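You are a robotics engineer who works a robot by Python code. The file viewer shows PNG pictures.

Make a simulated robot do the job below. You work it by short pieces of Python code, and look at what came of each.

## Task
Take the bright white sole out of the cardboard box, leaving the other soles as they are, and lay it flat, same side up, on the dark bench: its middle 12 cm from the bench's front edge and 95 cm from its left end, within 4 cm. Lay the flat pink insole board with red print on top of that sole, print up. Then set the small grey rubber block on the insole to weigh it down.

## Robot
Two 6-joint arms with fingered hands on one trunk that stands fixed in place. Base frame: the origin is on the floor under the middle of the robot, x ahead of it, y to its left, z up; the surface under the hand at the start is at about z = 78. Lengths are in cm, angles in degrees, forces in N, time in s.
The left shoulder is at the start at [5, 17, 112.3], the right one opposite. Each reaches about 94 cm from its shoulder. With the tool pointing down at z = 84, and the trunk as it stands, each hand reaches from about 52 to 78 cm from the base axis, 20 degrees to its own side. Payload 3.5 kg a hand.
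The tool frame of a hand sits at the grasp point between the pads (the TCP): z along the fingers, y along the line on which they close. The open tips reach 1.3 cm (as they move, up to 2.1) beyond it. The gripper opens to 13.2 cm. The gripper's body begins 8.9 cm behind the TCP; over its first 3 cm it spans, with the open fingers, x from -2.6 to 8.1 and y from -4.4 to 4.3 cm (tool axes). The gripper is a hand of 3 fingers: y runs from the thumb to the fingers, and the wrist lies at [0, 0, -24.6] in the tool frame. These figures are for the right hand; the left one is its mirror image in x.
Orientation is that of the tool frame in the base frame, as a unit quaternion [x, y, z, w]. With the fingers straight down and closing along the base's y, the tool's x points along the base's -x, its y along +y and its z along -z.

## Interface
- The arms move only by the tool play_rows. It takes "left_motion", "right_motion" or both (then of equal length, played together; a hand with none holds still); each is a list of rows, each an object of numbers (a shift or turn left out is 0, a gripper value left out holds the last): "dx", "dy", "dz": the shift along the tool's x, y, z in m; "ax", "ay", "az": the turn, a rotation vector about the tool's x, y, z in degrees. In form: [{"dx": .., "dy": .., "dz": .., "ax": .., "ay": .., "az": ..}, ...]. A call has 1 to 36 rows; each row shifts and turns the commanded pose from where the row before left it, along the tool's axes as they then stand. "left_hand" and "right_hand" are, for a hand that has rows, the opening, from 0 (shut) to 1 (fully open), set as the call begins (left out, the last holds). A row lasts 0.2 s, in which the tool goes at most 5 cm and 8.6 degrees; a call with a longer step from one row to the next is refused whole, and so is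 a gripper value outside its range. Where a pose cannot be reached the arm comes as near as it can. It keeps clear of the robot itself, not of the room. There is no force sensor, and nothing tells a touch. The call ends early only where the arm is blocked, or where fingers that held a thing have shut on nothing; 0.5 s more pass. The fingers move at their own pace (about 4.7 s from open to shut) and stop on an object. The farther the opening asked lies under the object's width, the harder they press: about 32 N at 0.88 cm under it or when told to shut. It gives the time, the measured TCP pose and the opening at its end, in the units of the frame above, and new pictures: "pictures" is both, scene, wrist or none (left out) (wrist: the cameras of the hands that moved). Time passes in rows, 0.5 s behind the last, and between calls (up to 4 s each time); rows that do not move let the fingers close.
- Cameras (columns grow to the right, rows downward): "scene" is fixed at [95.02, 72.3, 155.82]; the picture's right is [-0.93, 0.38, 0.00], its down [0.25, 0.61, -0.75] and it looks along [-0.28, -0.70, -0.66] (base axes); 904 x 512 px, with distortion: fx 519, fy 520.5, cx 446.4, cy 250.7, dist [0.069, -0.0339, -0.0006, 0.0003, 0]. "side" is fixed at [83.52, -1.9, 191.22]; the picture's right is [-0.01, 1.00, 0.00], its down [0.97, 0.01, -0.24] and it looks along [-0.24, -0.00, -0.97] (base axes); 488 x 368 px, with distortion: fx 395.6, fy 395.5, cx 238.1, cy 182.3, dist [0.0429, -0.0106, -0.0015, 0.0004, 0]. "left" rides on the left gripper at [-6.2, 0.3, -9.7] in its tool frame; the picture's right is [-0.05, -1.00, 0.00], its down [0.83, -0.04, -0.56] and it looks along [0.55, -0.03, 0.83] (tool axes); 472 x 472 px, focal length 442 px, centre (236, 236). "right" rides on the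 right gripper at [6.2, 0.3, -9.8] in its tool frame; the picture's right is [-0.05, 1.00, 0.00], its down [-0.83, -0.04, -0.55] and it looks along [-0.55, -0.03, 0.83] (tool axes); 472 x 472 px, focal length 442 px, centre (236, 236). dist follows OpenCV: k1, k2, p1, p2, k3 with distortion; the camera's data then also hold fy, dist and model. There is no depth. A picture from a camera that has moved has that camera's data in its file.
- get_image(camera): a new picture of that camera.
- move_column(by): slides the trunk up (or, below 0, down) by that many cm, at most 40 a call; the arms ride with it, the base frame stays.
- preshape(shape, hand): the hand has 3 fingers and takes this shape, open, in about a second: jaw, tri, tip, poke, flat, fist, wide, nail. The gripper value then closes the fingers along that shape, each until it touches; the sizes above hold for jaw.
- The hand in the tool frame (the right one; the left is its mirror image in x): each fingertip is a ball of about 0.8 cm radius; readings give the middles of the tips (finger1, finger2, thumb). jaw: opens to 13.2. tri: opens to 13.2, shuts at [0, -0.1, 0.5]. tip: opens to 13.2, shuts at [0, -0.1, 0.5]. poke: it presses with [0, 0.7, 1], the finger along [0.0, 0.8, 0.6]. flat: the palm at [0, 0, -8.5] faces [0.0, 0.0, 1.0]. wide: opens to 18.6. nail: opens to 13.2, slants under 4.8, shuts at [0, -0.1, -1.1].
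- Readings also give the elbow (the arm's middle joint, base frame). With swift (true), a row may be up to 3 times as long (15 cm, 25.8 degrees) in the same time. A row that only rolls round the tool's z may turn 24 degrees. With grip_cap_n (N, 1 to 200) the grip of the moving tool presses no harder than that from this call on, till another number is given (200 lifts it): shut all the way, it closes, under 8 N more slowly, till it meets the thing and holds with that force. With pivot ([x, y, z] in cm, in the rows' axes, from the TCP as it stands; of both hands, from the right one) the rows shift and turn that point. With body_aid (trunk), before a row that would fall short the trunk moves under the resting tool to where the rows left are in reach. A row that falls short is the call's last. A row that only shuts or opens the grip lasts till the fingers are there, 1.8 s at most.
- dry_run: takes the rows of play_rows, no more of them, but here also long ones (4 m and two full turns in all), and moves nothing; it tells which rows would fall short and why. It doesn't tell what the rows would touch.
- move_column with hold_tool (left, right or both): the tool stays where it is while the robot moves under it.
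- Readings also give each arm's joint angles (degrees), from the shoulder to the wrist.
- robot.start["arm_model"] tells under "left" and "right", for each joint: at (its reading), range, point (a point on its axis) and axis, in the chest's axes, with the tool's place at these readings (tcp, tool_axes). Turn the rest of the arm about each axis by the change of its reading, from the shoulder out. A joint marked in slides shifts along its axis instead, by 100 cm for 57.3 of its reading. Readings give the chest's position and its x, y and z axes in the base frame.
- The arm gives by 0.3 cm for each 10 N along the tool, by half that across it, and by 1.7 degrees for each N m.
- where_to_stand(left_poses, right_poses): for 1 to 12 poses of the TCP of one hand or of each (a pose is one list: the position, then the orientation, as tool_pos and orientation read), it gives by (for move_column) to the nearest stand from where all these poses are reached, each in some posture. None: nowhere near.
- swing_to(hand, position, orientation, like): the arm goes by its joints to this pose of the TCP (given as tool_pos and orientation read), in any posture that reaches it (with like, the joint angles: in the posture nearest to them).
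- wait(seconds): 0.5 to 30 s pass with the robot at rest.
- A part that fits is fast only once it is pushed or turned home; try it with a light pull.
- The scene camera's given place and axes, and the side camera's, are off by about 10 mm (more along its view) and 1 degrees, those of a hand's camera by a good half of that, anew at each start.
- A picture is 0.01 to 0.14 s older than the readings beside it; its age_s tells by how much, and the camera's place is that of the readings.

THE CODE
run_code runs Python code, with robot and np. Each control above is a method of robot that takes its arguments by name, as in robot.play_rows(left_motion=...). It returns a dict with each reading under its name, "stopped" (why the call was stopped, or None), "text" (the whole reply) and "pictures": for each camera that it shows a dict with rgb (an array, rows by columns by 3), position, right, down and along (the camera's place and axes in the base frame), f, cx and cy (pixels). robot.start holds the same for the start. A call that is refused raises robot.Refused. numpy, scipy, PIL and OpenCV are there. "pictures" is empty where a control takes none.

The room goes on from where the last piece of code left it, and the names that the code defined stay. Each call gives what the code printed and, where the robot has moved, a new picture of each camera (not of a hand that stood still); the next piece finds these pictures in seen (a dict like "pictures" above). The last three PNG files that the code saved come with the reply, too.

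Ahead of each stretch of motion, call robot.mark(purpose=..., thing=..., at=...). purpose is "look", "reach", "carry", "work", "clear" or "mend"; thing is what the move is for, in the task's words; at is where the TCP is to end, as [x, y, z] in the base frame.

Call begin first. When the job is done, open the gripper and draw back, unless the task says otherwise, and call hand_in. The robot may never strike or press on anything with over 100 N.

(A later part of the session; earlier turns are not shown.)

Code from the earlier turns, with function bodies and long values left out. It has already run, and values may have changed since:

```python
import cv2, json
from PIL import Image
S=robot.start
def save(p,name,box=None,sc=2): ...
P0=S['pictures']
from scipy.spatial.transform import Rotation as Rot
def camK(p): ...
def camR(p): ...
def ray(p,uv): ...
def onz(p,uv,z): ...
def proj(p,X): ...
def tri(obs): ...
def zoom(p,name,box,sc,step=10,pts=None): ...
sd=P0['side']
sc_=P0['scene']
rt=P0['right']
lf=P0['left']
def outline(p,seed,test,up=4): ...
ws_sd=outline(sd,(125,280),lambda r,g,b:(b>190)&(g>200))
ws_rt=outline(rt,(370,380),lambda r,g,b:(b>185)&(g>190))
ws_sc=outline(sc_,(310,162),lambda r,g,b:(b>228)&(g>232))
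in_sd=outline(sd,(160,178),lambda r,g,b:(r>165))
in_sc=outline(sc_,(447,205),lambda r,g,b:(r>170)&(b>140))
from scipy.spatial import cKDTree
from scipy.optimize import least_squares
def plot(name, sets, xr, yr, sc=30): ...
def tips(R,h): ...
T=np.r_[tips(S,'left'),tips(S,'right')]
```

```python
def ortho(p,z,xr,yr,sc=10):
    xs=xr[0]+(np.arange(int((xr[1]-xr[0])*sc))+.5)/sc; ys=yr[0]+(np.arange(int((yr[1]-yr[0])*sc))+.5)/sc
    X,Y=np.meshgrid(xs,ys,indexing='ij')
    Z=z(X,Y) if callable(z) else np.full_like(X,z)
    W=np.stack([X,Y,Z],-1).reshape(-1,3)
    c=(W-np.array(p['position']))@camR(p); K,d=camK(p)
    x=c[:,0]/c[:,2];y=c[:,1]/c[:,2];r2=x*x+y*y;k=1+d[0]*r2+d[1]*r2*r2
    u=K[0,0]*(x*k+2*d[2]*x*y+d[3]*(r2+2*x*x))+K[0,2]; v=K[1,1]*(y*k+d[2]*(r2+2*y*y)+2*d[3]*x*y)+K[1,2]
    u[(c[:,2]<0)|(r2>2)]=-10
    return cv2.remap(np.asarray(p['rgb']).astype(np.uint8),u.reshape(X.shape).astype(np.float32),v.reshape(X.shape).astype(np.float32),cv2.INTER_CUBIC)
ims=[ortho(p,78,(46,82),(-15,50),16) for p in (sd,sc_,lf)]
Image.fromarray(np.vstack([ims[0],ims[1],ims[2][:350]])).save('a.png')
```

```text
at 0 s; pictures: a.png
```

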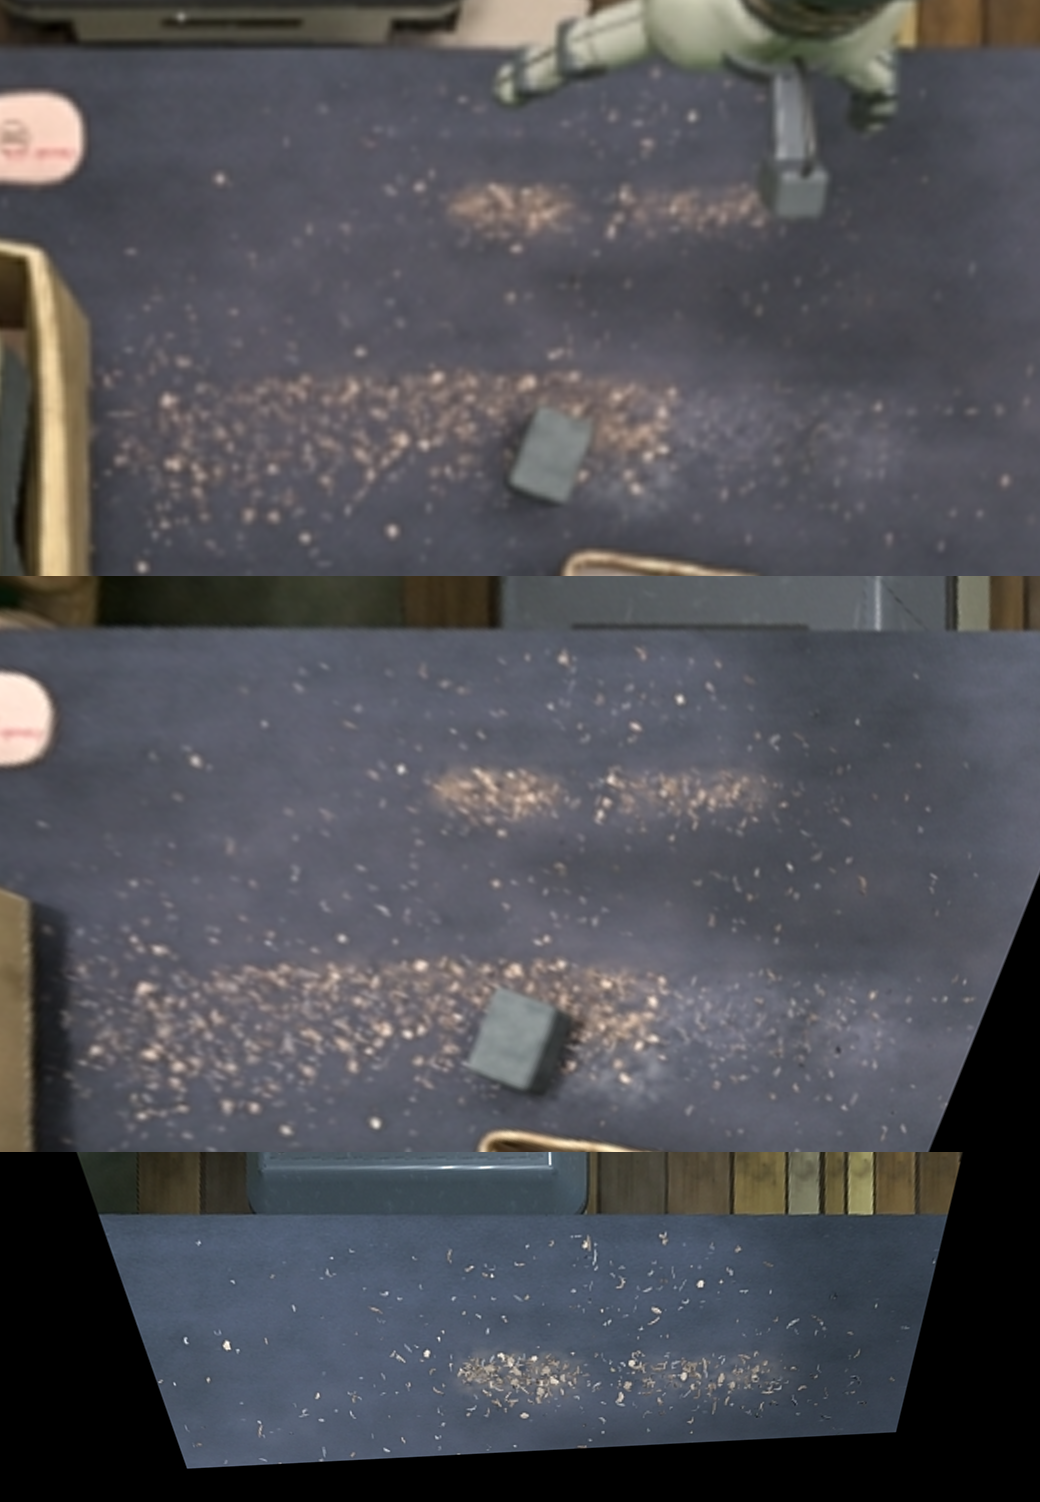

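```python
def o2p(p,u,v): return proj(p,[46+(v+.5)/16,-15+(u+.5)/16,78])[0]
feats=[] # dict(obs=[(camname,pic,uv)], z=None|offset over bench, X=known)
for a,b,c in [((220,179),(195,761),(227,1346)),((419,186),(401,769),(427,1353)),((692,117),(680,699),(700,1283)),((647,144),(635,727),(656,1310)),((517,248),(501,833),(524,1415)),((392,530),(375,1123),None),((305,538),(286,1130),None),((360,352),(342,938),None),((167,401),(144,988),None),((636,488),(625,1078),None),((878,407),(872,993),None)]:
    ob=[('side',sd,o2p(sd,*a)),('scene',sc_,o2p(sc_,b[0],b[1]-576))]
    if c: ob.append(('left',lf,o2p(lf,c[0],c[1]-1152)))
    feats.append(dict(obs=ob,z=0,s=.5))
def F(side=None,scene=None,right=None,z=None,X=None,s=1.):
    ob=[(n,p,np.array(uv,float)) for n,p,uv in (('side',sd,side),('scene',sc_,scene),('right',rt,right)) if uv is not None]
    feats.append(dict(obs=ob,z=z,X=X,s=s))
F((51.7,157.7),(421.3,136.5),z=0)
F((95,194),(391.7,124),(238.5,206.5));F((118.7,192.3),(400.7,135.3),(334,195))
F((60.3,204.5),(371,111),(114,249));F((59.3,208),(366.7,111),(114,261.5))
F((52,306.5),(271.3,131),(179,454.5));F((183.3,197.5),(420.3,172.3))
F((196.7,176.3),(462.3,226.3),z=.2);F((152.5,343.3),(246.5,190.3));F((174,277.5),(328,192.5))
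F((153.7,180.3),(438,197),(362,21),z=.2);F((156.3,188.5),(430.3,201.5),(371.5,54.5),z=.2)
F((105,234),None,(260,262));F((91,282),None,(250,385),s=1.5)
for i,uv in enumerate([(536.5,205.3),(552.3,201.5),(493.3,147.5),(436.8,76.5),(426.5,78.7),(409.3,52.5)]): F(scene=uv,X=T[i])
for i,uv in [(0,(378,173)),(2,(302.5,167.3)),(3,(110.8,143.3)),(4,(110.3,153.5))]: F(side=uv,X=T[i])
CN=['side','scene','left','right']
CAL={n:np.zeros(6) for n in CN}
def cor(n,p,cal=None):
    c=(cal or CAL)[n];R=camR(p);q=dict(p)
    q['position']=np.array(p['position'])+R@c[:3]
    R2=R@Rot.from_rotvec(c[3:],degrees=True).as_matrix()
    q['right'],q['down'],q['along']=R2.T
    return q
def BA(verbose=True):
    global CAL,ZB
    free=[f for f in feats if f.get('X') is None]
    X0=[tri([(cor(n,p),uv) for n,p,uv in f['obs']])[0] for f in free]
    x0=np.r_[np.concatenate([CAL[n] for n in CN]),78,np.ravel(X0)]
    sig=np.r_[[.7,.7,1.2,.7,.7,.7]*2,[.4,.4,.6,.4,.4,.4]*2]
    def res(x,show=False):
        cal={n:x[6*i:6*i+6] for i,n in enumerate(CN)};r=list(x[:24]/sig)+[(x[24]-78)/.7];k=25;cache={}
        for f in feats:
            if f.get('X') is None: X=x[k:k+3];k+=3
            else: X=f['X']
            if f.get('z') is not None: r.append((X[2]-x[24]-f['z'])/.05)
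            e=[]
            for n,p,uv in f['obs']:
                if id(p) not in cache: cache[id(p)]=cor(n,p,cal)
                d=proj(cache[id(p)],X)[0]-uv;e.append(d);r+=list(d/f['s'])
            f['est']=np.array(X)
            if show: print(np.round(X,2),np.round(np.ravel(e),1))
        return np.array(r)
    s=least_squares(res,x0,loss='soft_l1',f_scale=2)
    CAL={n:s.x[6*i:6*i+6] for i,n in enumerate(CN)};ZB=s.x[24]
    res(s.x,verbose);print(CAL,ZB,np.sqrt(np.diag(np.linalg.inv(s.jac.T@s.jac)))[:25])
BA()
```

```text
[58.43 -1.5  77.97] [-0.  -0.1 -0.   0.2  0.   0. ]
[58.86 11.1  77.97] [ 0.1 -0.  -0.   0.1  0.   0. ]
[54.46 28.25 77.97] [-0.   0.  -0.1  0.  -0.   0. ]
[56.17 25.48 77.97] [ 0.1 -0.   0.1 -0.   0.1 -0.1]
[62.76 17.21 77.97] [-0.2  0.   0.1 -0.  -0.1 -0. ]
[80.67  9.44 77.97] [-0.1  0.3  0.2 -0. ]
[81.14  3.97 77.97] [-0.   0.1  0.1 -0. ]
[69.31  7.42 77.97] [ 0.1 -0.1 -0.1 -0. ]
[72.43 -4.75 77.97] [ 0.1 -0.2 -0.2 -0.1]
[77.89 24.83 77.97] [-0.1  0.1  0.1  0. ]
[72.63 40.08 77.97] [-0.  -0.2 -0.1  0.1]
[ 50.33 -58.23  77.96] [ 0.4  0.  -0.2 -0.8]
[ 64.53 -38.37  94.39] [-0.2 -0.3  0.   0.3  0.   0.1]
[ 64.09 -32.5   94.34] [-0.3 -0.   0.5  0.3 -0.   0.1]
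[ 67.3  -46.75  94.35] [-0.2 -0.2 -0.2  0.1  0.1 -0. ]
[ 68.26 -46.93  94.43] [-0.5 -0.   0.2  0.1  0.1 -0. ]
[ 91.7  -45.56  94.45] [ 0.6  0.1 -0.2 -0.3 -0.2 -0. ]
[ 65.33 -16.02  94.63] [-0.  0.  0. -0.]
[ 55.79 -14.7   78.17] [ 0.1  0.5  0.3 -0.3]
[ 99.61 -21.42  95.47] [-0.   0.5  0.4 -0. ]
[ 84.82 -17.55  93.6 ] [ 0.1 -0.4 -0.3  0.1]
[ 56.94 -27.64  78.16] [-0.6 -0.2  0.  -0.   0.2  0.1]
[ 59.58 -26.57  78.17] [-0.1  0.3 -0.5  0.2  0.1 -0.2]
[ 73.92 -36.97  87.84] [ 0.7 -0.2 -0.2  0.1]
[ 86.14 -38.37  91.05] [ 0.2 -0.  -0.1  0. ]
[ 63.95  26.01 114.82] [-0.9 -0.2]
[ 61.48  26.06 114.79] [ 0.1 -0.2]
[ 62.69  11.13 114.91] [ 0.8 -0.2]
[ 55.61 -30.94 107.65] [-0.   0.1]
[ 58.09 -30.85 107.6 ] [-0.3  0.1]
[ 56.81 -45.7  107.65] [0.  0.1]
[ 63.95  26.01 114.82] [-0.1  0.6]
[ 62.69  11.13 114.91] [ 1.  -0.4]
[ 55.61 -30.94 107.65] [-0.2  0. ]
[ 58.09 -30.85 107.6 ] [-0.1  0.4]
{'side': array([ 0.31,  0.52, -1.45, -0.34, -0.29, -0.17]), 'scene': array([-0.22,  0.04,  0.4 , -0.5 ,  0.01, -0.01]), 'left': array([ 0.33, -0.06, -0.31,  0.08,  0.3 ,  0.1 ]), 'right': array([ 0.17,  0.38, -0.16, -0.07,  0.07,  0.25])} 77.96784558856501 [0.45 0.42 0.29 0.26 0.27 0.15 0.3  0.22 0.46 0.16 0.19 0.21 0.3  0.27 0.27 0.32 0.32 0.24 0.26 0.24 0.24 0.32 0.34 0.33 0.24]
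at 0 s; pictures: none, as the robot has not moved
```

```python
SD,SC,RT,LF=cor('side',sd),cor('scene',sc_),cor('right',rt),cor('left',lf)
def onplane(p,uv,pl,c=(81,-28)):
    r=ray(p,uv);o=np.array(p['position']);n=np.array([-pl[1],-pl[2],1]);p0=np.array([c[0],c[1],pl[0]])
    return o+r*(((p0-o)@n)/(r@n))[:,None]
def rs(pl):
    b=onplane(RT,ws_rt,pl);t=cKDTree(b)
    return np.r_[t.query(onplane(SD,ws_sd[::5],pl))[0],t.query(onplane(SC,ws_sc[::5],pl))[0]]
s=least_squares(rs,[95,0,0],loss='soft_l1',f_scale=.2);PL=s.x;print(PL*[1,100,100],np.mean(s.fun))
WS=onplane(RT,ws_rt,PL)
INS=onz(SD,in_sd,78.2);INS2=onz(SC,in_sc,78.2)
plot('a.png',[WS,onplane(SD,ws_sd,PL),onplane(SC,ws_sc,PL),INS,INS2],(48,96),(-40,-6),24)
def shape(W,show=True):
    m=cv2.moments(W[:,:2].astype(np.float32));c=np.array([m['m10'],m['m01']])/m['m00']
    th=.5*np.arctan2(2*m['mu11'],m['mu20']-m['mu02']);a=np.array([np.cos(th),np.sin(th)])
    s=(W[:,:2]-c)@a
    if s.max()>-s.min(): a=-a
    n=np.array([-a[1],a[0]]);s=(W[:,:2]-c)@a;t=(W[:,:2]-c)@n
    print('centroid',c,'toe dir',np.degrees(np.arctan2(a[1],a[0])).round(1),'s',s.min().round(2),s.max().round(2),'t',t.min().round(2),t.max().round(2))
    if show:
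        for k in np.arange(-12,11,1.):
            q=t[abs(s-k)<.1]
            if len(q):print('  ',k,q.min().round(2),q.max().round(2),np.ptp(q).round(2))
    return c,a,n
wc,wa,wn=shape(WS);ic,ia,in_=shape(INS);shape(INS2,0)
print(tri([(SD,(314.3,246.3)),(SC,(434.8,357.7))]))
print(onz(SC,[(420.3,348.7),(449.3,348.3),(449.8,366.3),(419.3,367.2)],80.2),onz(SC,[(419.7,373),(449.3,372.5)],78))
print(onz(LF,[(0,137),(236,148),(471,159)],78),onz(RT,[(12,97),(40,180),(95,345)],78))
Image.fromarray(np.hstack([ortho(p,lambda X,Y:PL[0]+PL[1]*(X-81)+PL[2]*(Y+28)-1,(66,96),(-38,-16),25) for p in (SD,RT,SC)])).save('b.png')
```

```text
[93.72 11.91 10.9 ] 0.1301217023231285
centroid [ 83.81 -28.21] toe dir -18.7 s -12.89 10.47 t -3.99 3.78
   -12.0 -1.01 2.33 3.34
   -11.0 -1.44 2.68 4.12
   -10.0 -1.7 2.69 4.4
   -9.0 -1.89 2.52 4.41
   -8.0 -2.05 2.3 4.34
   -7.0 -2.2 2.1 4.3
   -6.0 -2.33 1.94 4.27
   -5.0 -2.5 1.83 4.33
   -4.0 -2.68 1.78 4.47
   -3.0 -2.91 1.84 4.75
   -2.0 -3.16 2.1 5.26
   -1.0 -3.4 2.63 6.04
   0.0 -3.63 3.16 6.79
   1.0 -3.82 3.52 7.34
   2.0 -3.94 3.66 7.59
   3.0 -3.99 3.69 7.69
   4.0 -3.92 3.71 7.63
   5.0 -3.74 3.75 7.49
   6.0 -3.48 3.78 7.26
   7.0 -3.18 3.76 6.94
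   8.0 -2.79 3.66 6.45
   9.0 -2.29 3.21 5.5
   10.0 -1.65 1.99 3.64
centroid [ 55.97 -22.94] toe dir -90.7 s -12.7 11.17 t -3.91 3.87
   -12.0 -2.39 1.98 4.38
   -11.0 -2.84 2.46 5.3
   -10.0 -2.9 2.56 5.45
   -9.0 -2.87 2.58 5.45
   -8.0 -2.77 2.53 5.3
   -7.0 -2.67 2.47 5.15
   -6.0 -2.57 2.49 5.07
   -5.0 -2.47 2.52 4.99
   -4.0 -2.37 2.61 4.99
   -3.0 -2.28 2.71 4.99
   -2.0 -2.33 2.89 5.22
   -1.0 -2.39 3.06 5.44
   0.0 -2.75 3.31 6.06
   1.0 -3.19 3.56 6.75
   2.0 -3.56 3.73 7.29
   3.0 -3.77 3.83 7.6
   4.0 -3.9 3.85 7.75
   5.0 -3.88 3.87 7.75
   6.0 -3.86 3.75 7.6
   7.0 -3.68 3.54 7.22
   8.0 -3.5 3.26 6.76
   9.0 -3.32 2.9 6.22
   10.0 -2.91 2.62 5.53
centroid [ 55.97 -22.9 ] toe dir -90.7 s -12.77 11.21 t -3.96 3.91
(array([75.99, 19.25, 79.95]), [array([ 0. , -0.2]), array([-0.4,  0.1])])
[[77.69 16.62 80.2 ]
 [72.84 18.5  80.2 ]
 [74.22 22.1  80.2 ]
 [79.2  20.28 80.2 ]] [[79.08 19.94 78.  ]
 [74.19 21.82 78.  ]]
[[50.1  43.66 78.  ]
 [50.15 17.44 78.  ]
 [50.19 -9.56 78.  ]] [[ 61.46 -58.5   78.  ]
 [ 69.77 -58.49  78.  ]
 [ 93.77 -58.54  78.  ]]
at 0 s; pictures: a.png, b.png
```

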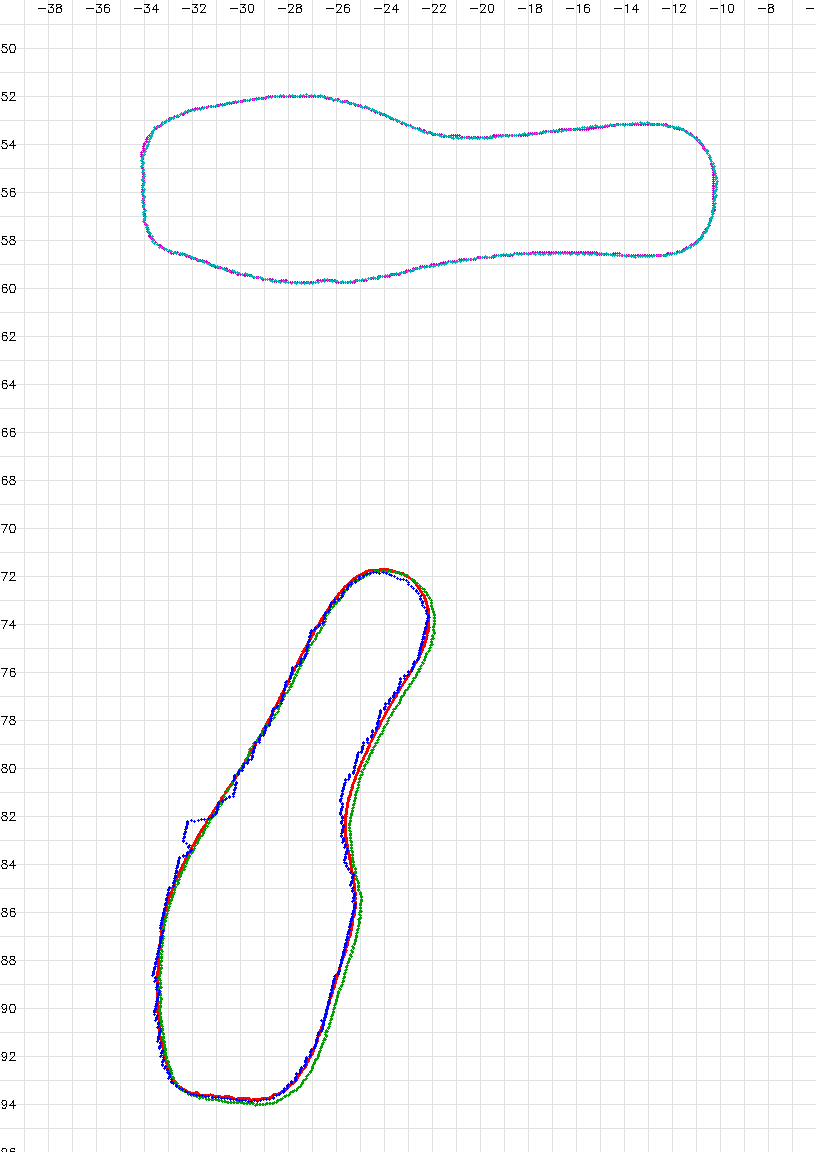

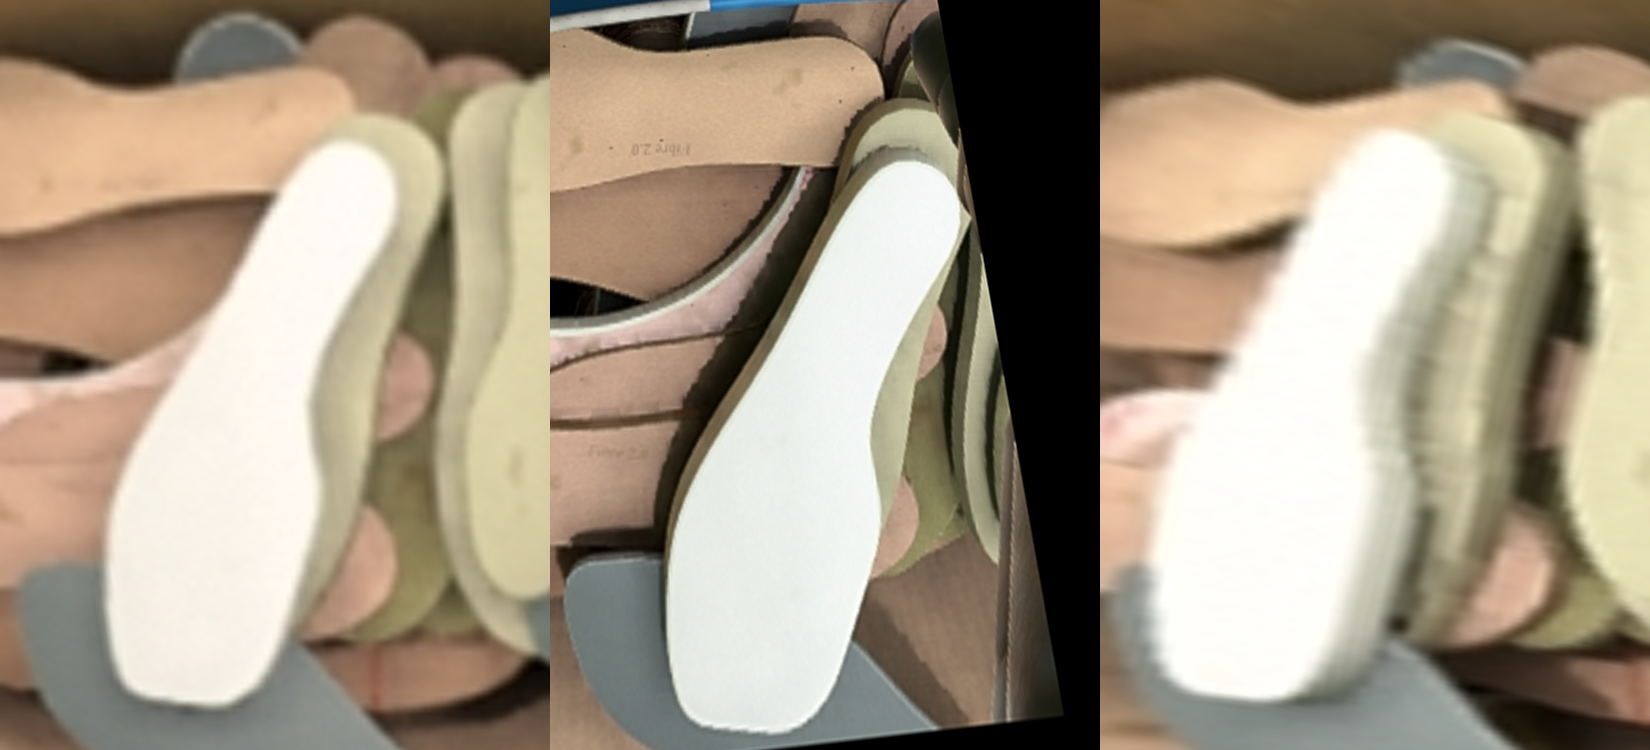

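```python
from scipy.spatial.transform import Slerp
from scipy.ndimage import gaussian_filter1d
LAST=S
def pose(h,R=None):
    R=R or LAST
    return np.array(R[h+'_tool_pos'],float),Rot.from_quat(R[h+'_orientation'])
def down(hx,tilt=0,tdir=0):
    # tool z down, tool x at heading hx; then fingers lean by tilt toward heading tdir
    a=np.radians(hx);x=np.array([np.cos(a),np.sin(a),0]);z=np.array([0,0,-1.])
    R=Rot.from_matrix(np.c_[x,np.cross(z,x),z]);t=np.radians(tdir)
    return Rot.from_rotvec(np.cross(z,[np.cos(t),np.sin(t),0])*np.radians(tilt))*R
def path(start,wps,v=3.5,w=7.5,rnd=.6):
    # wps: (pos,rot[,v]); corners are rounded, speed eases in and out
    P=[np.array(start[0],float)];Q=[start[1]];t=[0]
    for wp in wps:
        p=np.array(wp[0],float);vv=wp[2] if len(wp)>2 else v
        t.append(t[-1]+max(np.linalg.norm(p-P[-1])/vv,np.degrees((Q[-1].inv()*wp[1]).magnitude())/w,1e-3));P.append(p);Q.append(wp[1])
    pad=1.6*rnd;n=max(1,int(np.ceil(t[-1]+2*pad)))
    g=np.arange(-6*rnd-1,t[-1]+6*rnd+1,.02);gc=np.clip(g,0,t[-1])
    p=np.stack([np.interp(gc,t,np.array(P)[:,i]) for i in range(3)],1)
    q=Slerp(t,Rot.concatenate(Q))(gc).as_quat()
    for i in range(1,len(q)):
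        if q[i]@q[i-1]<0:q[i]*=-1
    p=gaussian_filter1d(p,rnd/.02,axis=0,mode='nearest');q=gaussian_filter1d(q,rnd/.02,axis=0,mode='nearest')
    idx=np.searchsorted(g,np.linspace(-pad,t[-1]+pad,n+1))[1:-1]
    return [(P[0],Q[0])]+[(p[i],Rot.from_quat(q[i])) for i in idx]+[(P[-1],Q[-1])]
def torows(ps):
    rows=[]
    for (p0,r0),(p1,r1) in zip(ps[:-1],ps[1:]):
        d=r0.inv().apply(p1-p0)/100;a=(r0.inv()*r1).as_rotvec(degrees=True)
        rows.append(dict(zip(('dx','dy','dz','ax','ay','az'),map(float,np.r_[d,a]))))
    return rows
CMD={h:pose(h) for h in('left','right')}
def report(h):
    p,r=pose(h)
    print('t',LAST['clock'],'stopped',LAST['stopped'],'pos',p,'err',p-CMD[h][0],'rot err',(r*CMD[h][1].inv()).as_rotvec(degrees=True),'open',LAST[h+'_opening'])
    print(' tips',LAST[h+'_fingertips'],'joints',LAST[h+'_joint angles'],'chest',LAST['chest position']);print(tips(LAST,h))
def go(h,wps,grip=None,pics='both',v=3.5,w=7.5,rnd=.6,**kw):
    global LAST
    ps=path(CMD[h],wps,v,w,rnd);a={h+'_motion':torows(ps)}
    if grip is not None:a[h+'_hand']=float(grip)
    if pics:a['pictures']=pics
    LAST=robot.play_rows(**a,**kw);CMD[h]=ps[-1];report(h)
    if LAST['stopped']: print(LAST['text']);CMD[h]=pose(h)
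    return LAST
def dry(h,wps,**kw):
    rows=torows(path(CMD[h],wps,**kw));print(len(rows),'rows:',robot.dry_run(**{h+'_motion':rows})['text'])
LOOK=[((61,40,108),down(82,12,90))]
dry('left',LOOK)
# olive sole's +y edge height
for uv in [(160.3,240),(155.5,252),(153.3,262),(151.5,275)]:
    print([(z,proj(SC,onz(SD,uv,z))[0].round(1)) for z in (91.5,92,92.5,93)],onz(SD,uv,92.3),onplane(SD,uv,PL)[0,2])
for u in (335,345,355): print(u,np.asarray(sc_['rgb'])[163:185,u-1:u+2,2].mean(1).round())
nrm=np.array([-PL[1],-PL[2],1]);nrm/=np.linalg.norm(nrm)
def soleR(extra,head=-23.5):
    z=-nrm;x=-np.array([np.cos(np.radians(head)),np.sin(np.radians(head)),0]);x[2]=PL[1]*x[0]+PL[2]*x[1];x/=np.linalg.norm(x)
    return Rot.from_matrix(np.c_[x,np.cross(z,x),z])*Rot.from_rotvec([0,-extra,0],degrees=True)
for s_,t_ in((-4,-.45),(-5,-.33),(-6,-.2)):
    g=wc+wa*s_+wn*t_;g=np.r_[g,PL[0]+PL[1]*(g[0]-81)+PL[2]*(g[1]+28)]
    print(s_,g,[(e,np.linalg.norm(g-.3*nrm+soleR(e).apply([0,0,-24.6-1.0])-[4.98,-17,112.3]).round(1)) for e in(0,3,6,9)])
```

```text
16 rows: every row is in reach
left fingertips at the last pose, as now bent (base frame): [[68.3, 38.1, 107.0], [68.7, 40.4, 107.5], [53.7, 41.2, 107.8]]
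[(91.5, array([366.5, 180.7])), (92, array([366.2, 179. ])), (92.5, array([365.8, 177.3])), (93, array([365.5, 175.6]))] [[ 75.81 -21.67  92.3 ]] 93.84127531392855
[(91.5, array([351.7, 181.1])), (92, array([351.4, 179.4])), (92.5, array([351.1, 177.7])), (93, array([350.8, 176. ]))] [[ 78.79 -22.69  92.3 ]] 94.08837190824009
[(91.5, array([340. , 182.5])), (92, array([339.7, 180.8])), (92.5, array([339.4, 179.2])), (93, array([339.1, 177.5]))] [[ 81.23 -23.08  92.3 ]] 94.33912820202575
[(91.5, array([325.1, 185. ])), (92, array([324.9, 183.3])), (92.5, array([324.6, 181.6])), (93, array([324.3, 179.9]))] [[ 84.37 -23.33  92.3 ]] 94.6868732989534
335 [252. 251. 250. 245. 223. 192. 179. 165. 123. 111. 136. 156. 161. 171. 144. 110. 104.  88.  42.  47.  86. 112.]
345 [250. 251. 250. 249. 243. 201. 173. 161. 135. 123. 141. 154. 160. 171. 132. 105. 101.  70.  21.  52. 102. 120.]
355 [251. 250. 251. 250. 249. 243. 208. 175. 160. 137. 133. 153. 158. 166. 130. 101.  95.  71.  28.  17.  15.  46.]
-4 [ 79.88 -27.35  93.66] [(0, np.float64(73.4)), (3, np.float64(72.1)), (6, np.float64(70.8)), (9, np.float64(69.5))]
-5 [ 78.97 -26.92  93.6 ] [(0, np.float64(72.4)), (3, np.float64(71.1)), (6, np.float64(69.8)), (9, np.float64(68.5))]
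-6 [ 78.06 -26.47  93.54] [(0, np.float64(71.4)), (3, np.float64(70.1)), (6, np.float64(68.8)), (9, np.float64(67.6))]
at 0 s; pictures: scene, side
```

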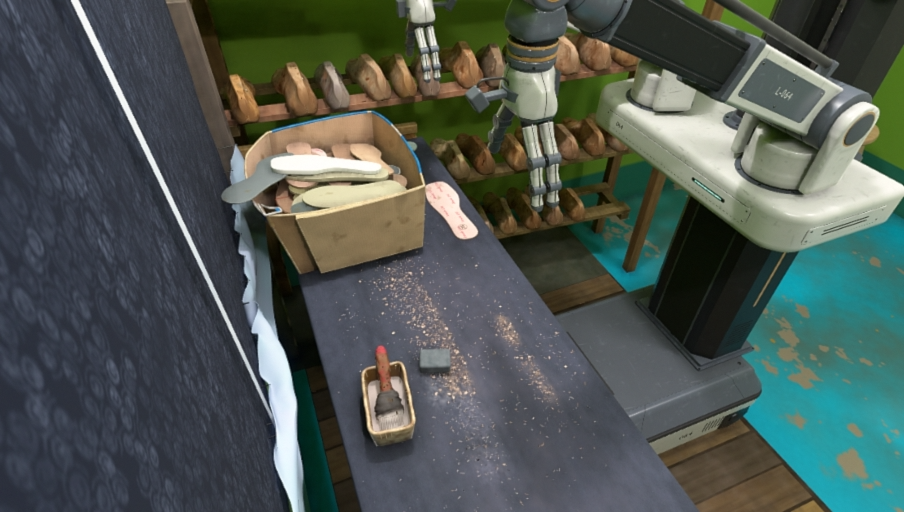

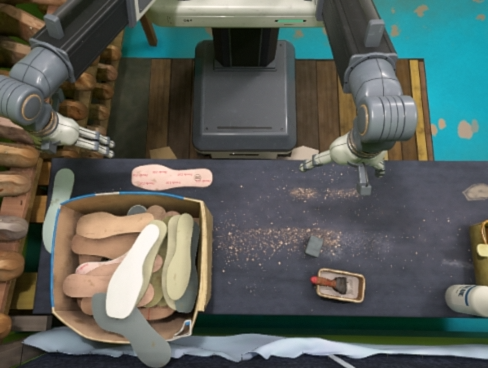

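```python
robot.mark(purpose='look',thing="the dark bench's left end",at=[61,40,108])
R1=go('left',LOOK)
P1=R1['pictures']
save(P1['left'],'a.png',sc=2)
```

```text
t 4.4 stopped None pos [ 61.26  39.97 107.91] err [ 0.26 -0.03 -0.09] rot err [-0.11  0.12  0.26] open 13.21
 tips [[-1.26, 7.38, 0.5], [1.21, 7.43, 0.52], [0.0, -7.5, 0.38]] joints [18.0, 108.3, 0.0, 11.8, -11.6, -104.6, -29.1] chest [-0.16, -0.26, 112.26]
[[ 68.4   37.88 106.94]
 [ 68.78  40.27 107.42]
 [ 53.83  41.04 107.77]]
at 4 s; pictures: scene, left, side, a.png
```

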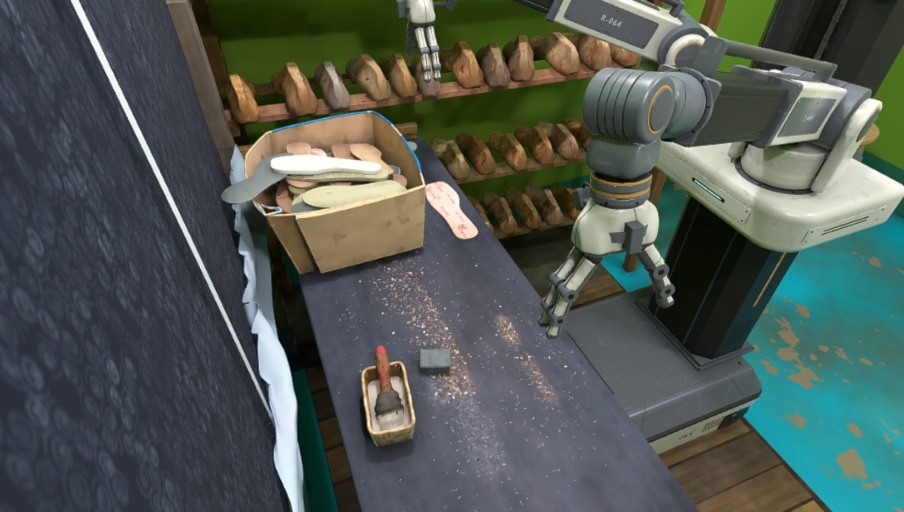

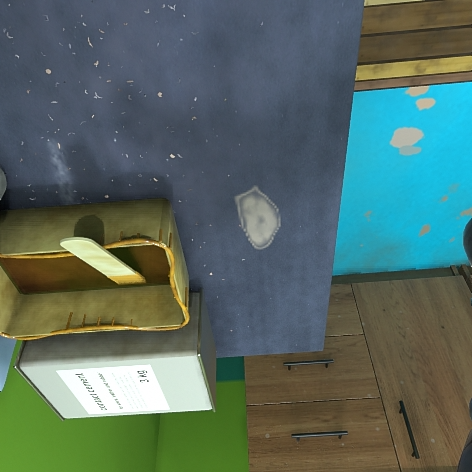

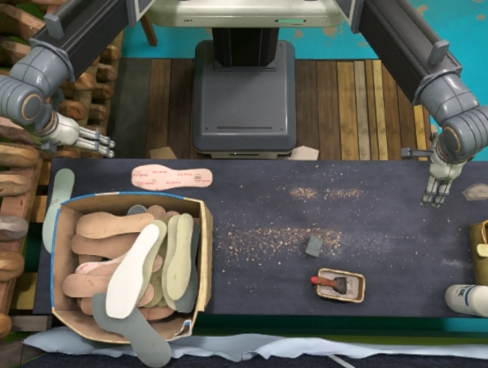

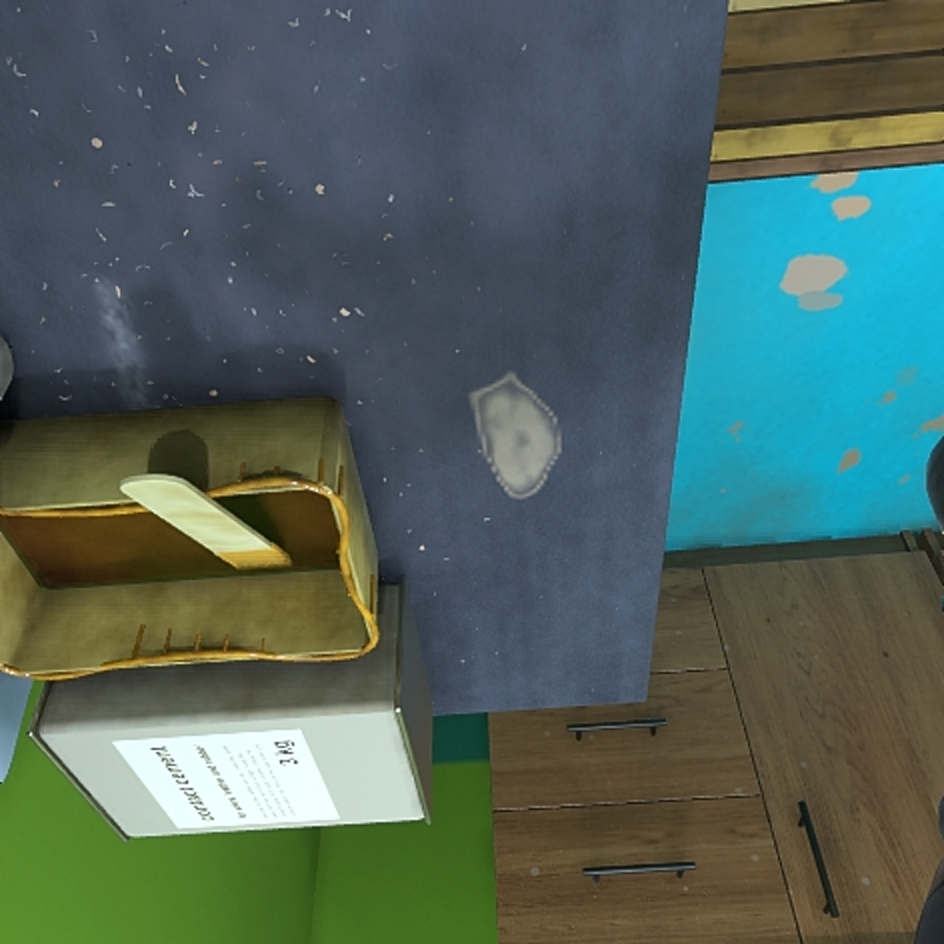

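```python
L1=cor('left',P1['left'])
print(onz(L1,[(323.5,350.5),(217,357.5),(364,0),(343,180)],78))
Image.fromarray(np.vstack([ortho(p,78,(46,86),(30,78),16) for p in (cor('side',P1['side']),L1)])).save('a.png')
T1=tips(R1,'left')
zoom(P1['scene'],'b.png',(520,260,700,350),6,pts=proj(SC,T1))
zoom(P1['side'],'c.png',(390,130,488,300),6,pts=np.r_[proj(SD,T1),proj(SD,onz(L1,[(48,71),(160,94),(172,156),(255.5,186.5)],78))])
```

```text
[[49.99 99.94 78.  ]
 [68.1  99.96 78.  ]
 [50.02 44.9  78.  ]
 [50.03 63.31 78.  ]]
Traceback (most recent call last):
  File "code10", line 4, in <module>
    Image.fromarray(np.vstack([ortho(p,78,(46,86),(30,78),16) for p in (cor('side',P1['side']),L1)])).save('a.png')
                                                                                   ~~^^^^^^^^
KeyError: 'side'
at 4 s; pictures: none, as the robot has not moved
```

```python
P1=dict(seen)
Image.fromarray(np.hstack([ortho(p,78,(46,86),(30,78),16) for p in (cor('side',P1['side']),L1)])).save('a.png')
T1=tips(R1,'left')
zoom(P1['scene'],'b.png',(520,260,700,350),6,pts=proj(SC,T1))
G=np.array([79.2,-27.03,93.61])
RG=soleR(8)
PRE=G+RG.apply([0,0,-7])
dry('right',[(PRE,RG),(G+RG.apply([0,0,-.4]),RG)])
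print(PRE,RG.as_matrix())
```

```text
11 rows: every row is in reach
right fingertips at the last pose, as now bent (base frame): [[81.1, -19.7, 94.3], [83.2, -20.7, 94.7], [76.3, -33.8, 92.5]]
[ 77.49 -27.39 100.39] [[-0.89  0.39  0.24]
 [ 0.41  0.91  0.05]
 [-0.2   0.15 -0.97]]
at 4 s; pictures: scene, side, a.png, b.png
```

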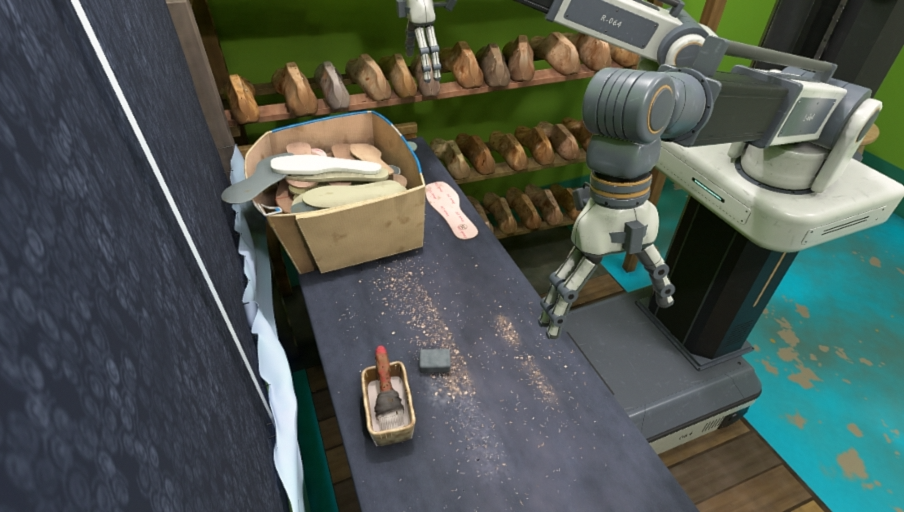

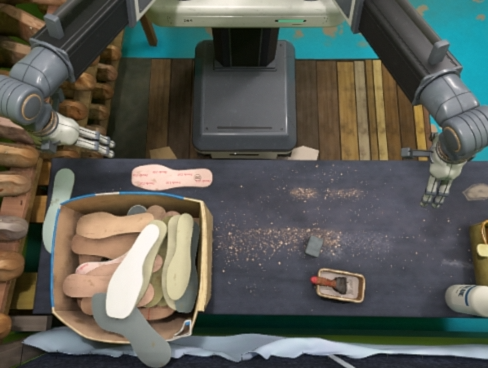

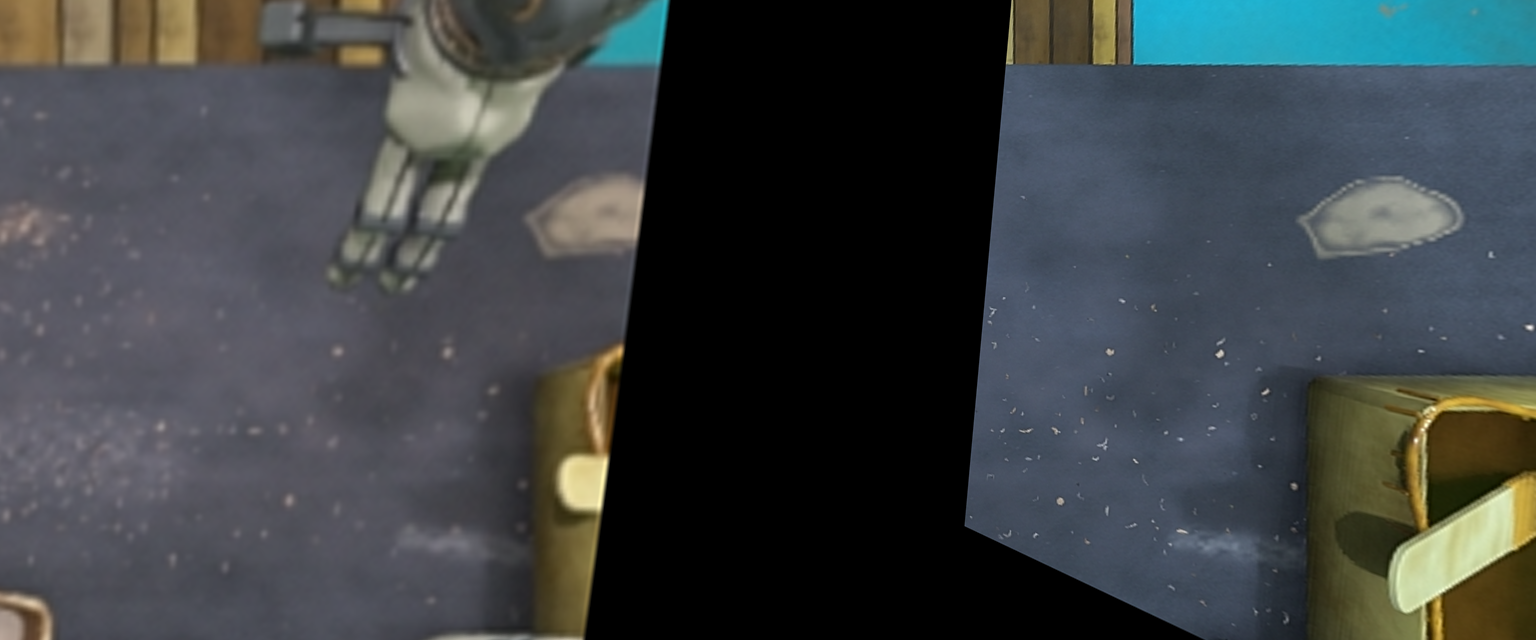

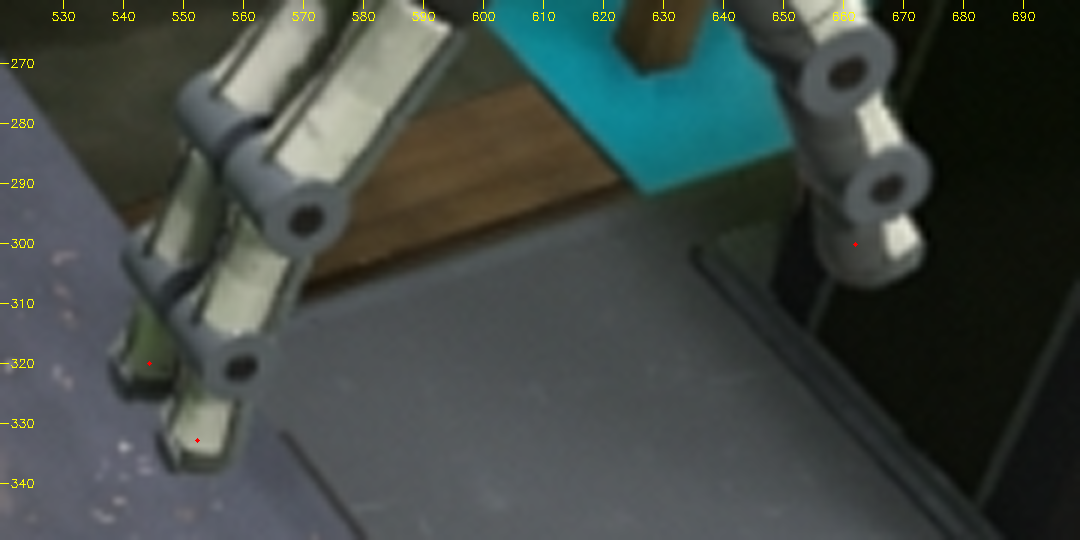

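```python
robot.mark(purpose='reach',thing='the bright white sole',at=G.round(1).tolist())
R2=go('right',[((73,-29,105),RG),(PRE,RG,2.5)],grip=.52,v=3)
P2=dict(R2['pictures']);P2['side']=robot.get_image(camera='side')['pictures']['side']
RT2=cor('right',P2['right'])
zoom(P2['right'],'a.png',(0,0,472,472),2,50,pts=np.r_[proj(RT2,WS[::15]),proj(RT2,tips(R2,'right')),proj(RT2,G)])
zoom(P2['scene'],'b.png',(270,90,420,200),8,pts=proj(SC,tips(R2,'right')))
```

```text
t 7.7 stopped None pos [ 77.76 -27.49 100.23] err [ 0.27 -0.1  -0.16] rot err [-0.17  0.04 -0.16] open 6.81
 tips [[1.28, 4.18, 0.51], [-1.24, 4.24, 0.54], [0.02, -4.27, 0.37]] joints [9.6, 99.9, 0.0, 15.4, 5.0, -86.5, -75.5] chest [-0.13, -0.24, 112.26]
[[ 78.37 -23.13 100.07]
 [ 80.64 -24.11 100.56]
 [ 76.17 -31.35  99.26]]
at 8 s; pictures: scene, right, side, a.png, b.png
```

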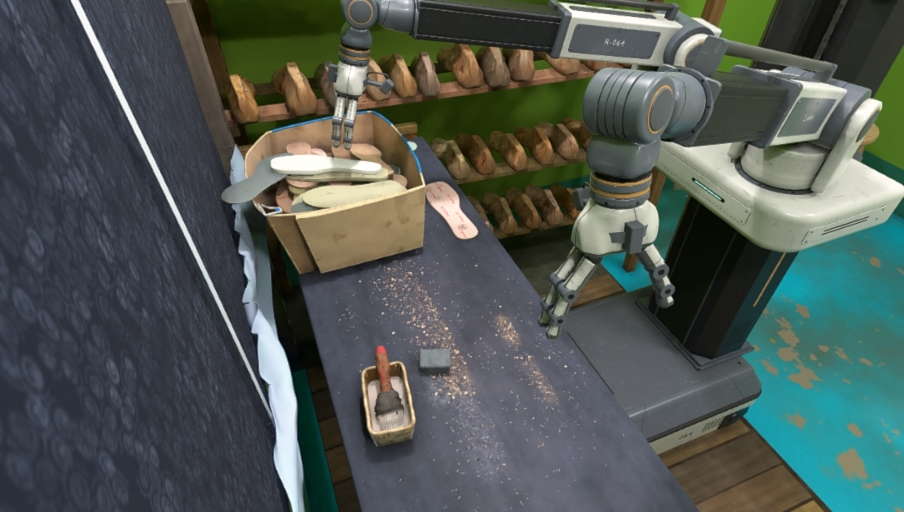

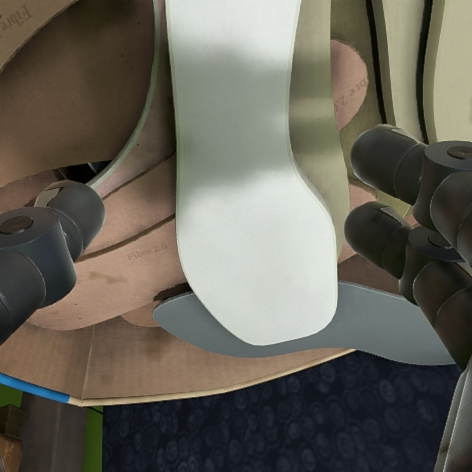

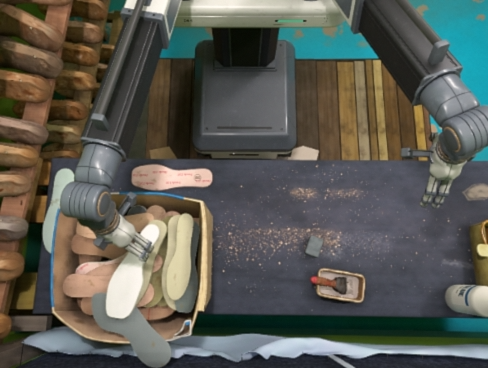

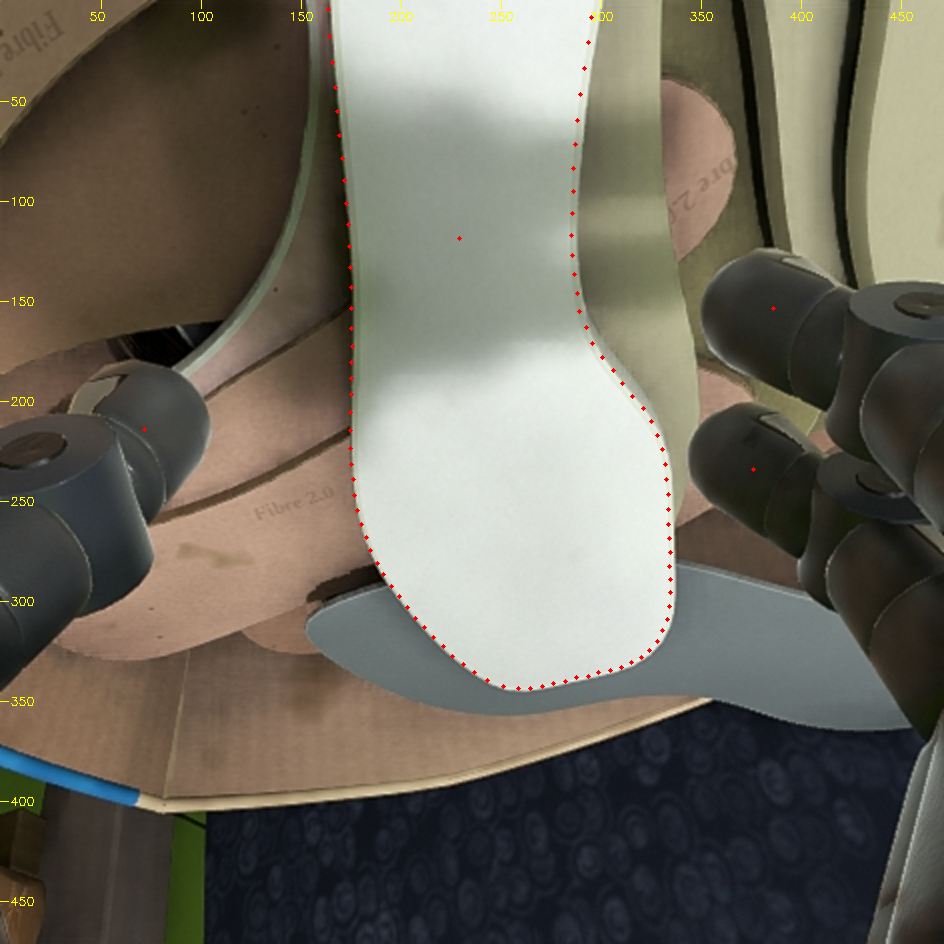

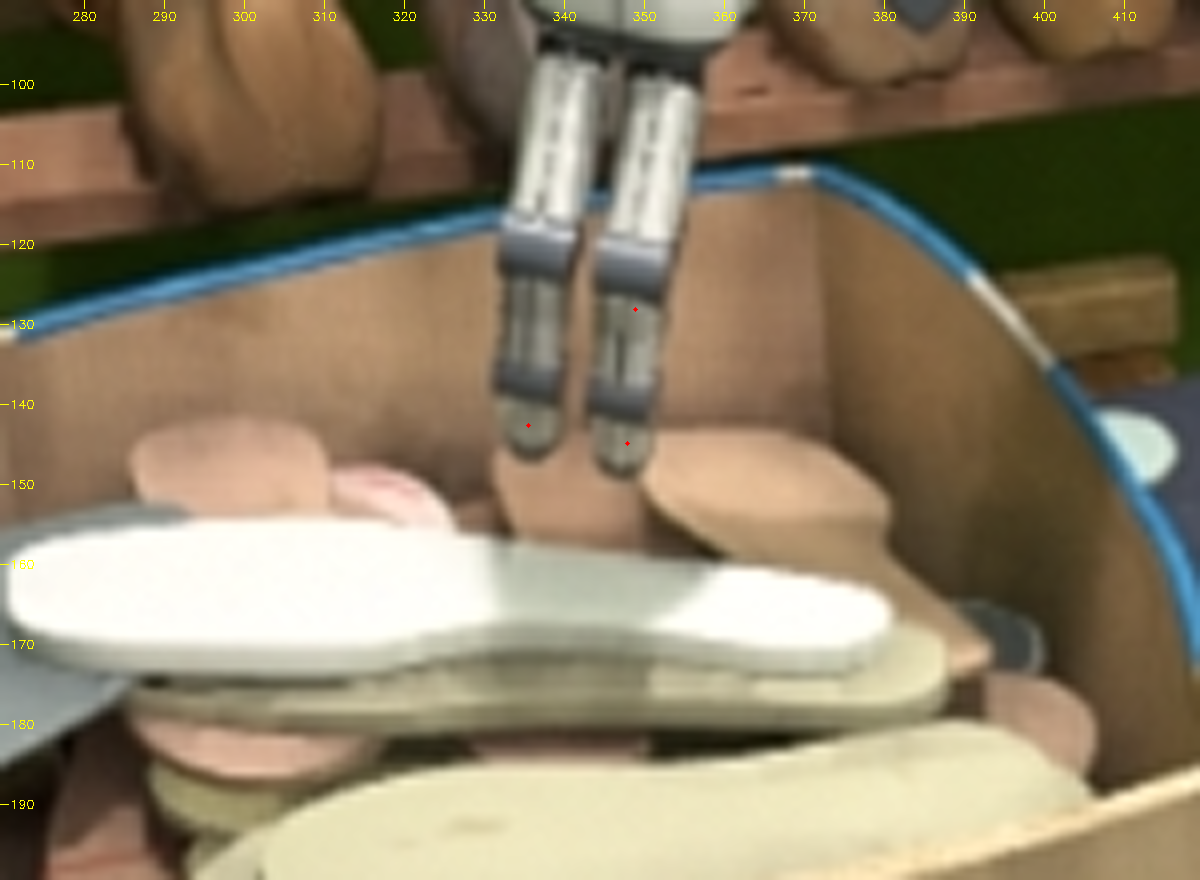

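```python
CMD['right']=pose('right',R2)
RG=soleR(7.5,-24)*Rot.from_rotvec([-2.0,0,0],degrees=True)
tl=np.array([[1.28,3.05,.51],[-1.24,3.05,.54],[0,-3.05,.37]])
G=np.array([79.1,-26.97,0]);G[2]=PL[0]+PL[1]*(G[0]-81)+PL[2]*(G[1]+28)
GP=G+RG.apply([0,0,-.02])
print('tip heights vs top',(GP+RG.apply(tl)-G)@nrm)
dry('right',[(GP,RG)],v=1.5)
```

```text
tip heights vs top [-0.55 -0.25 -0.45]
7 rows: every row is in reach
right fingertips at the last pose, as now bent (base frame): [[79.6, -22.4, 93.8], [81.7, -23.4, 94.2], [77.3, -30.6, 92.6]]
at 8 s; pictures: scene, side
```

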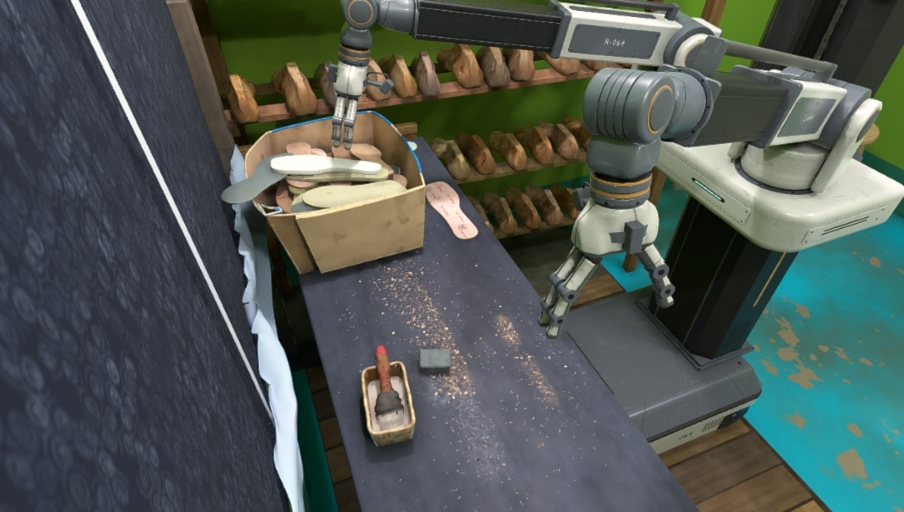

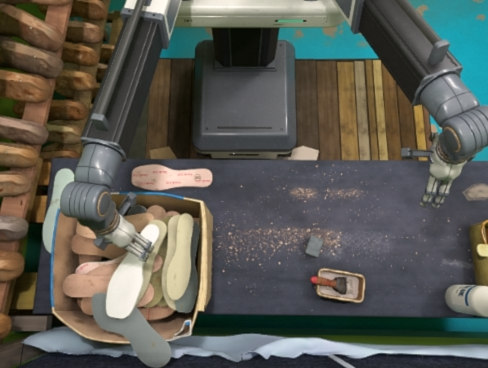

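```python
robot.mark(purpose='reach',thing='the bright white sole',at=GP.round(1).tolist())
R3=go('right',[(GP,RG)],v=1.5)
P3=dict(R3['pictures']);RT3=cor('right',P3['right'])
print((tips(R3,'right')-G)@nrm)
zoom(P3['right'],'a.png',(0,0,472,472),2,50,pts=np.r_[proj(RT3,WS[::15]),proj(RT3,tips(R3,'right')),proj(RT3,G)])
zoom(P3['scene'],'b.png',(290,130,400,200),12,pts=proj(SC,tips(R3,'right')))
```

```text
t 9.3 stopped None pos [ 79.   -26.81  93.68] err [-0.1   0.16  0.05] rot err [ 0.08 -0.02 -0.02] open 6.82
 tips [[1.28, 4.18, 0.51], [-1.24, 4.24, 0.54], [0.02, -4.27, 0.37]] joints [9.8, 94.4, 0.0, 15.5, 7.3, -81.0, -76.0] chest [-0.14, -0.25, 112.27]
[[ 79.6  -22.45  93.7 ]
 [ 81.87 -23.44  94.17]
 [ 77.43 -30.63  92.55]]
[-0.45 -0.15 -0.45]
at 9 s; pictures: scene, right, side, a.png, b.png
```

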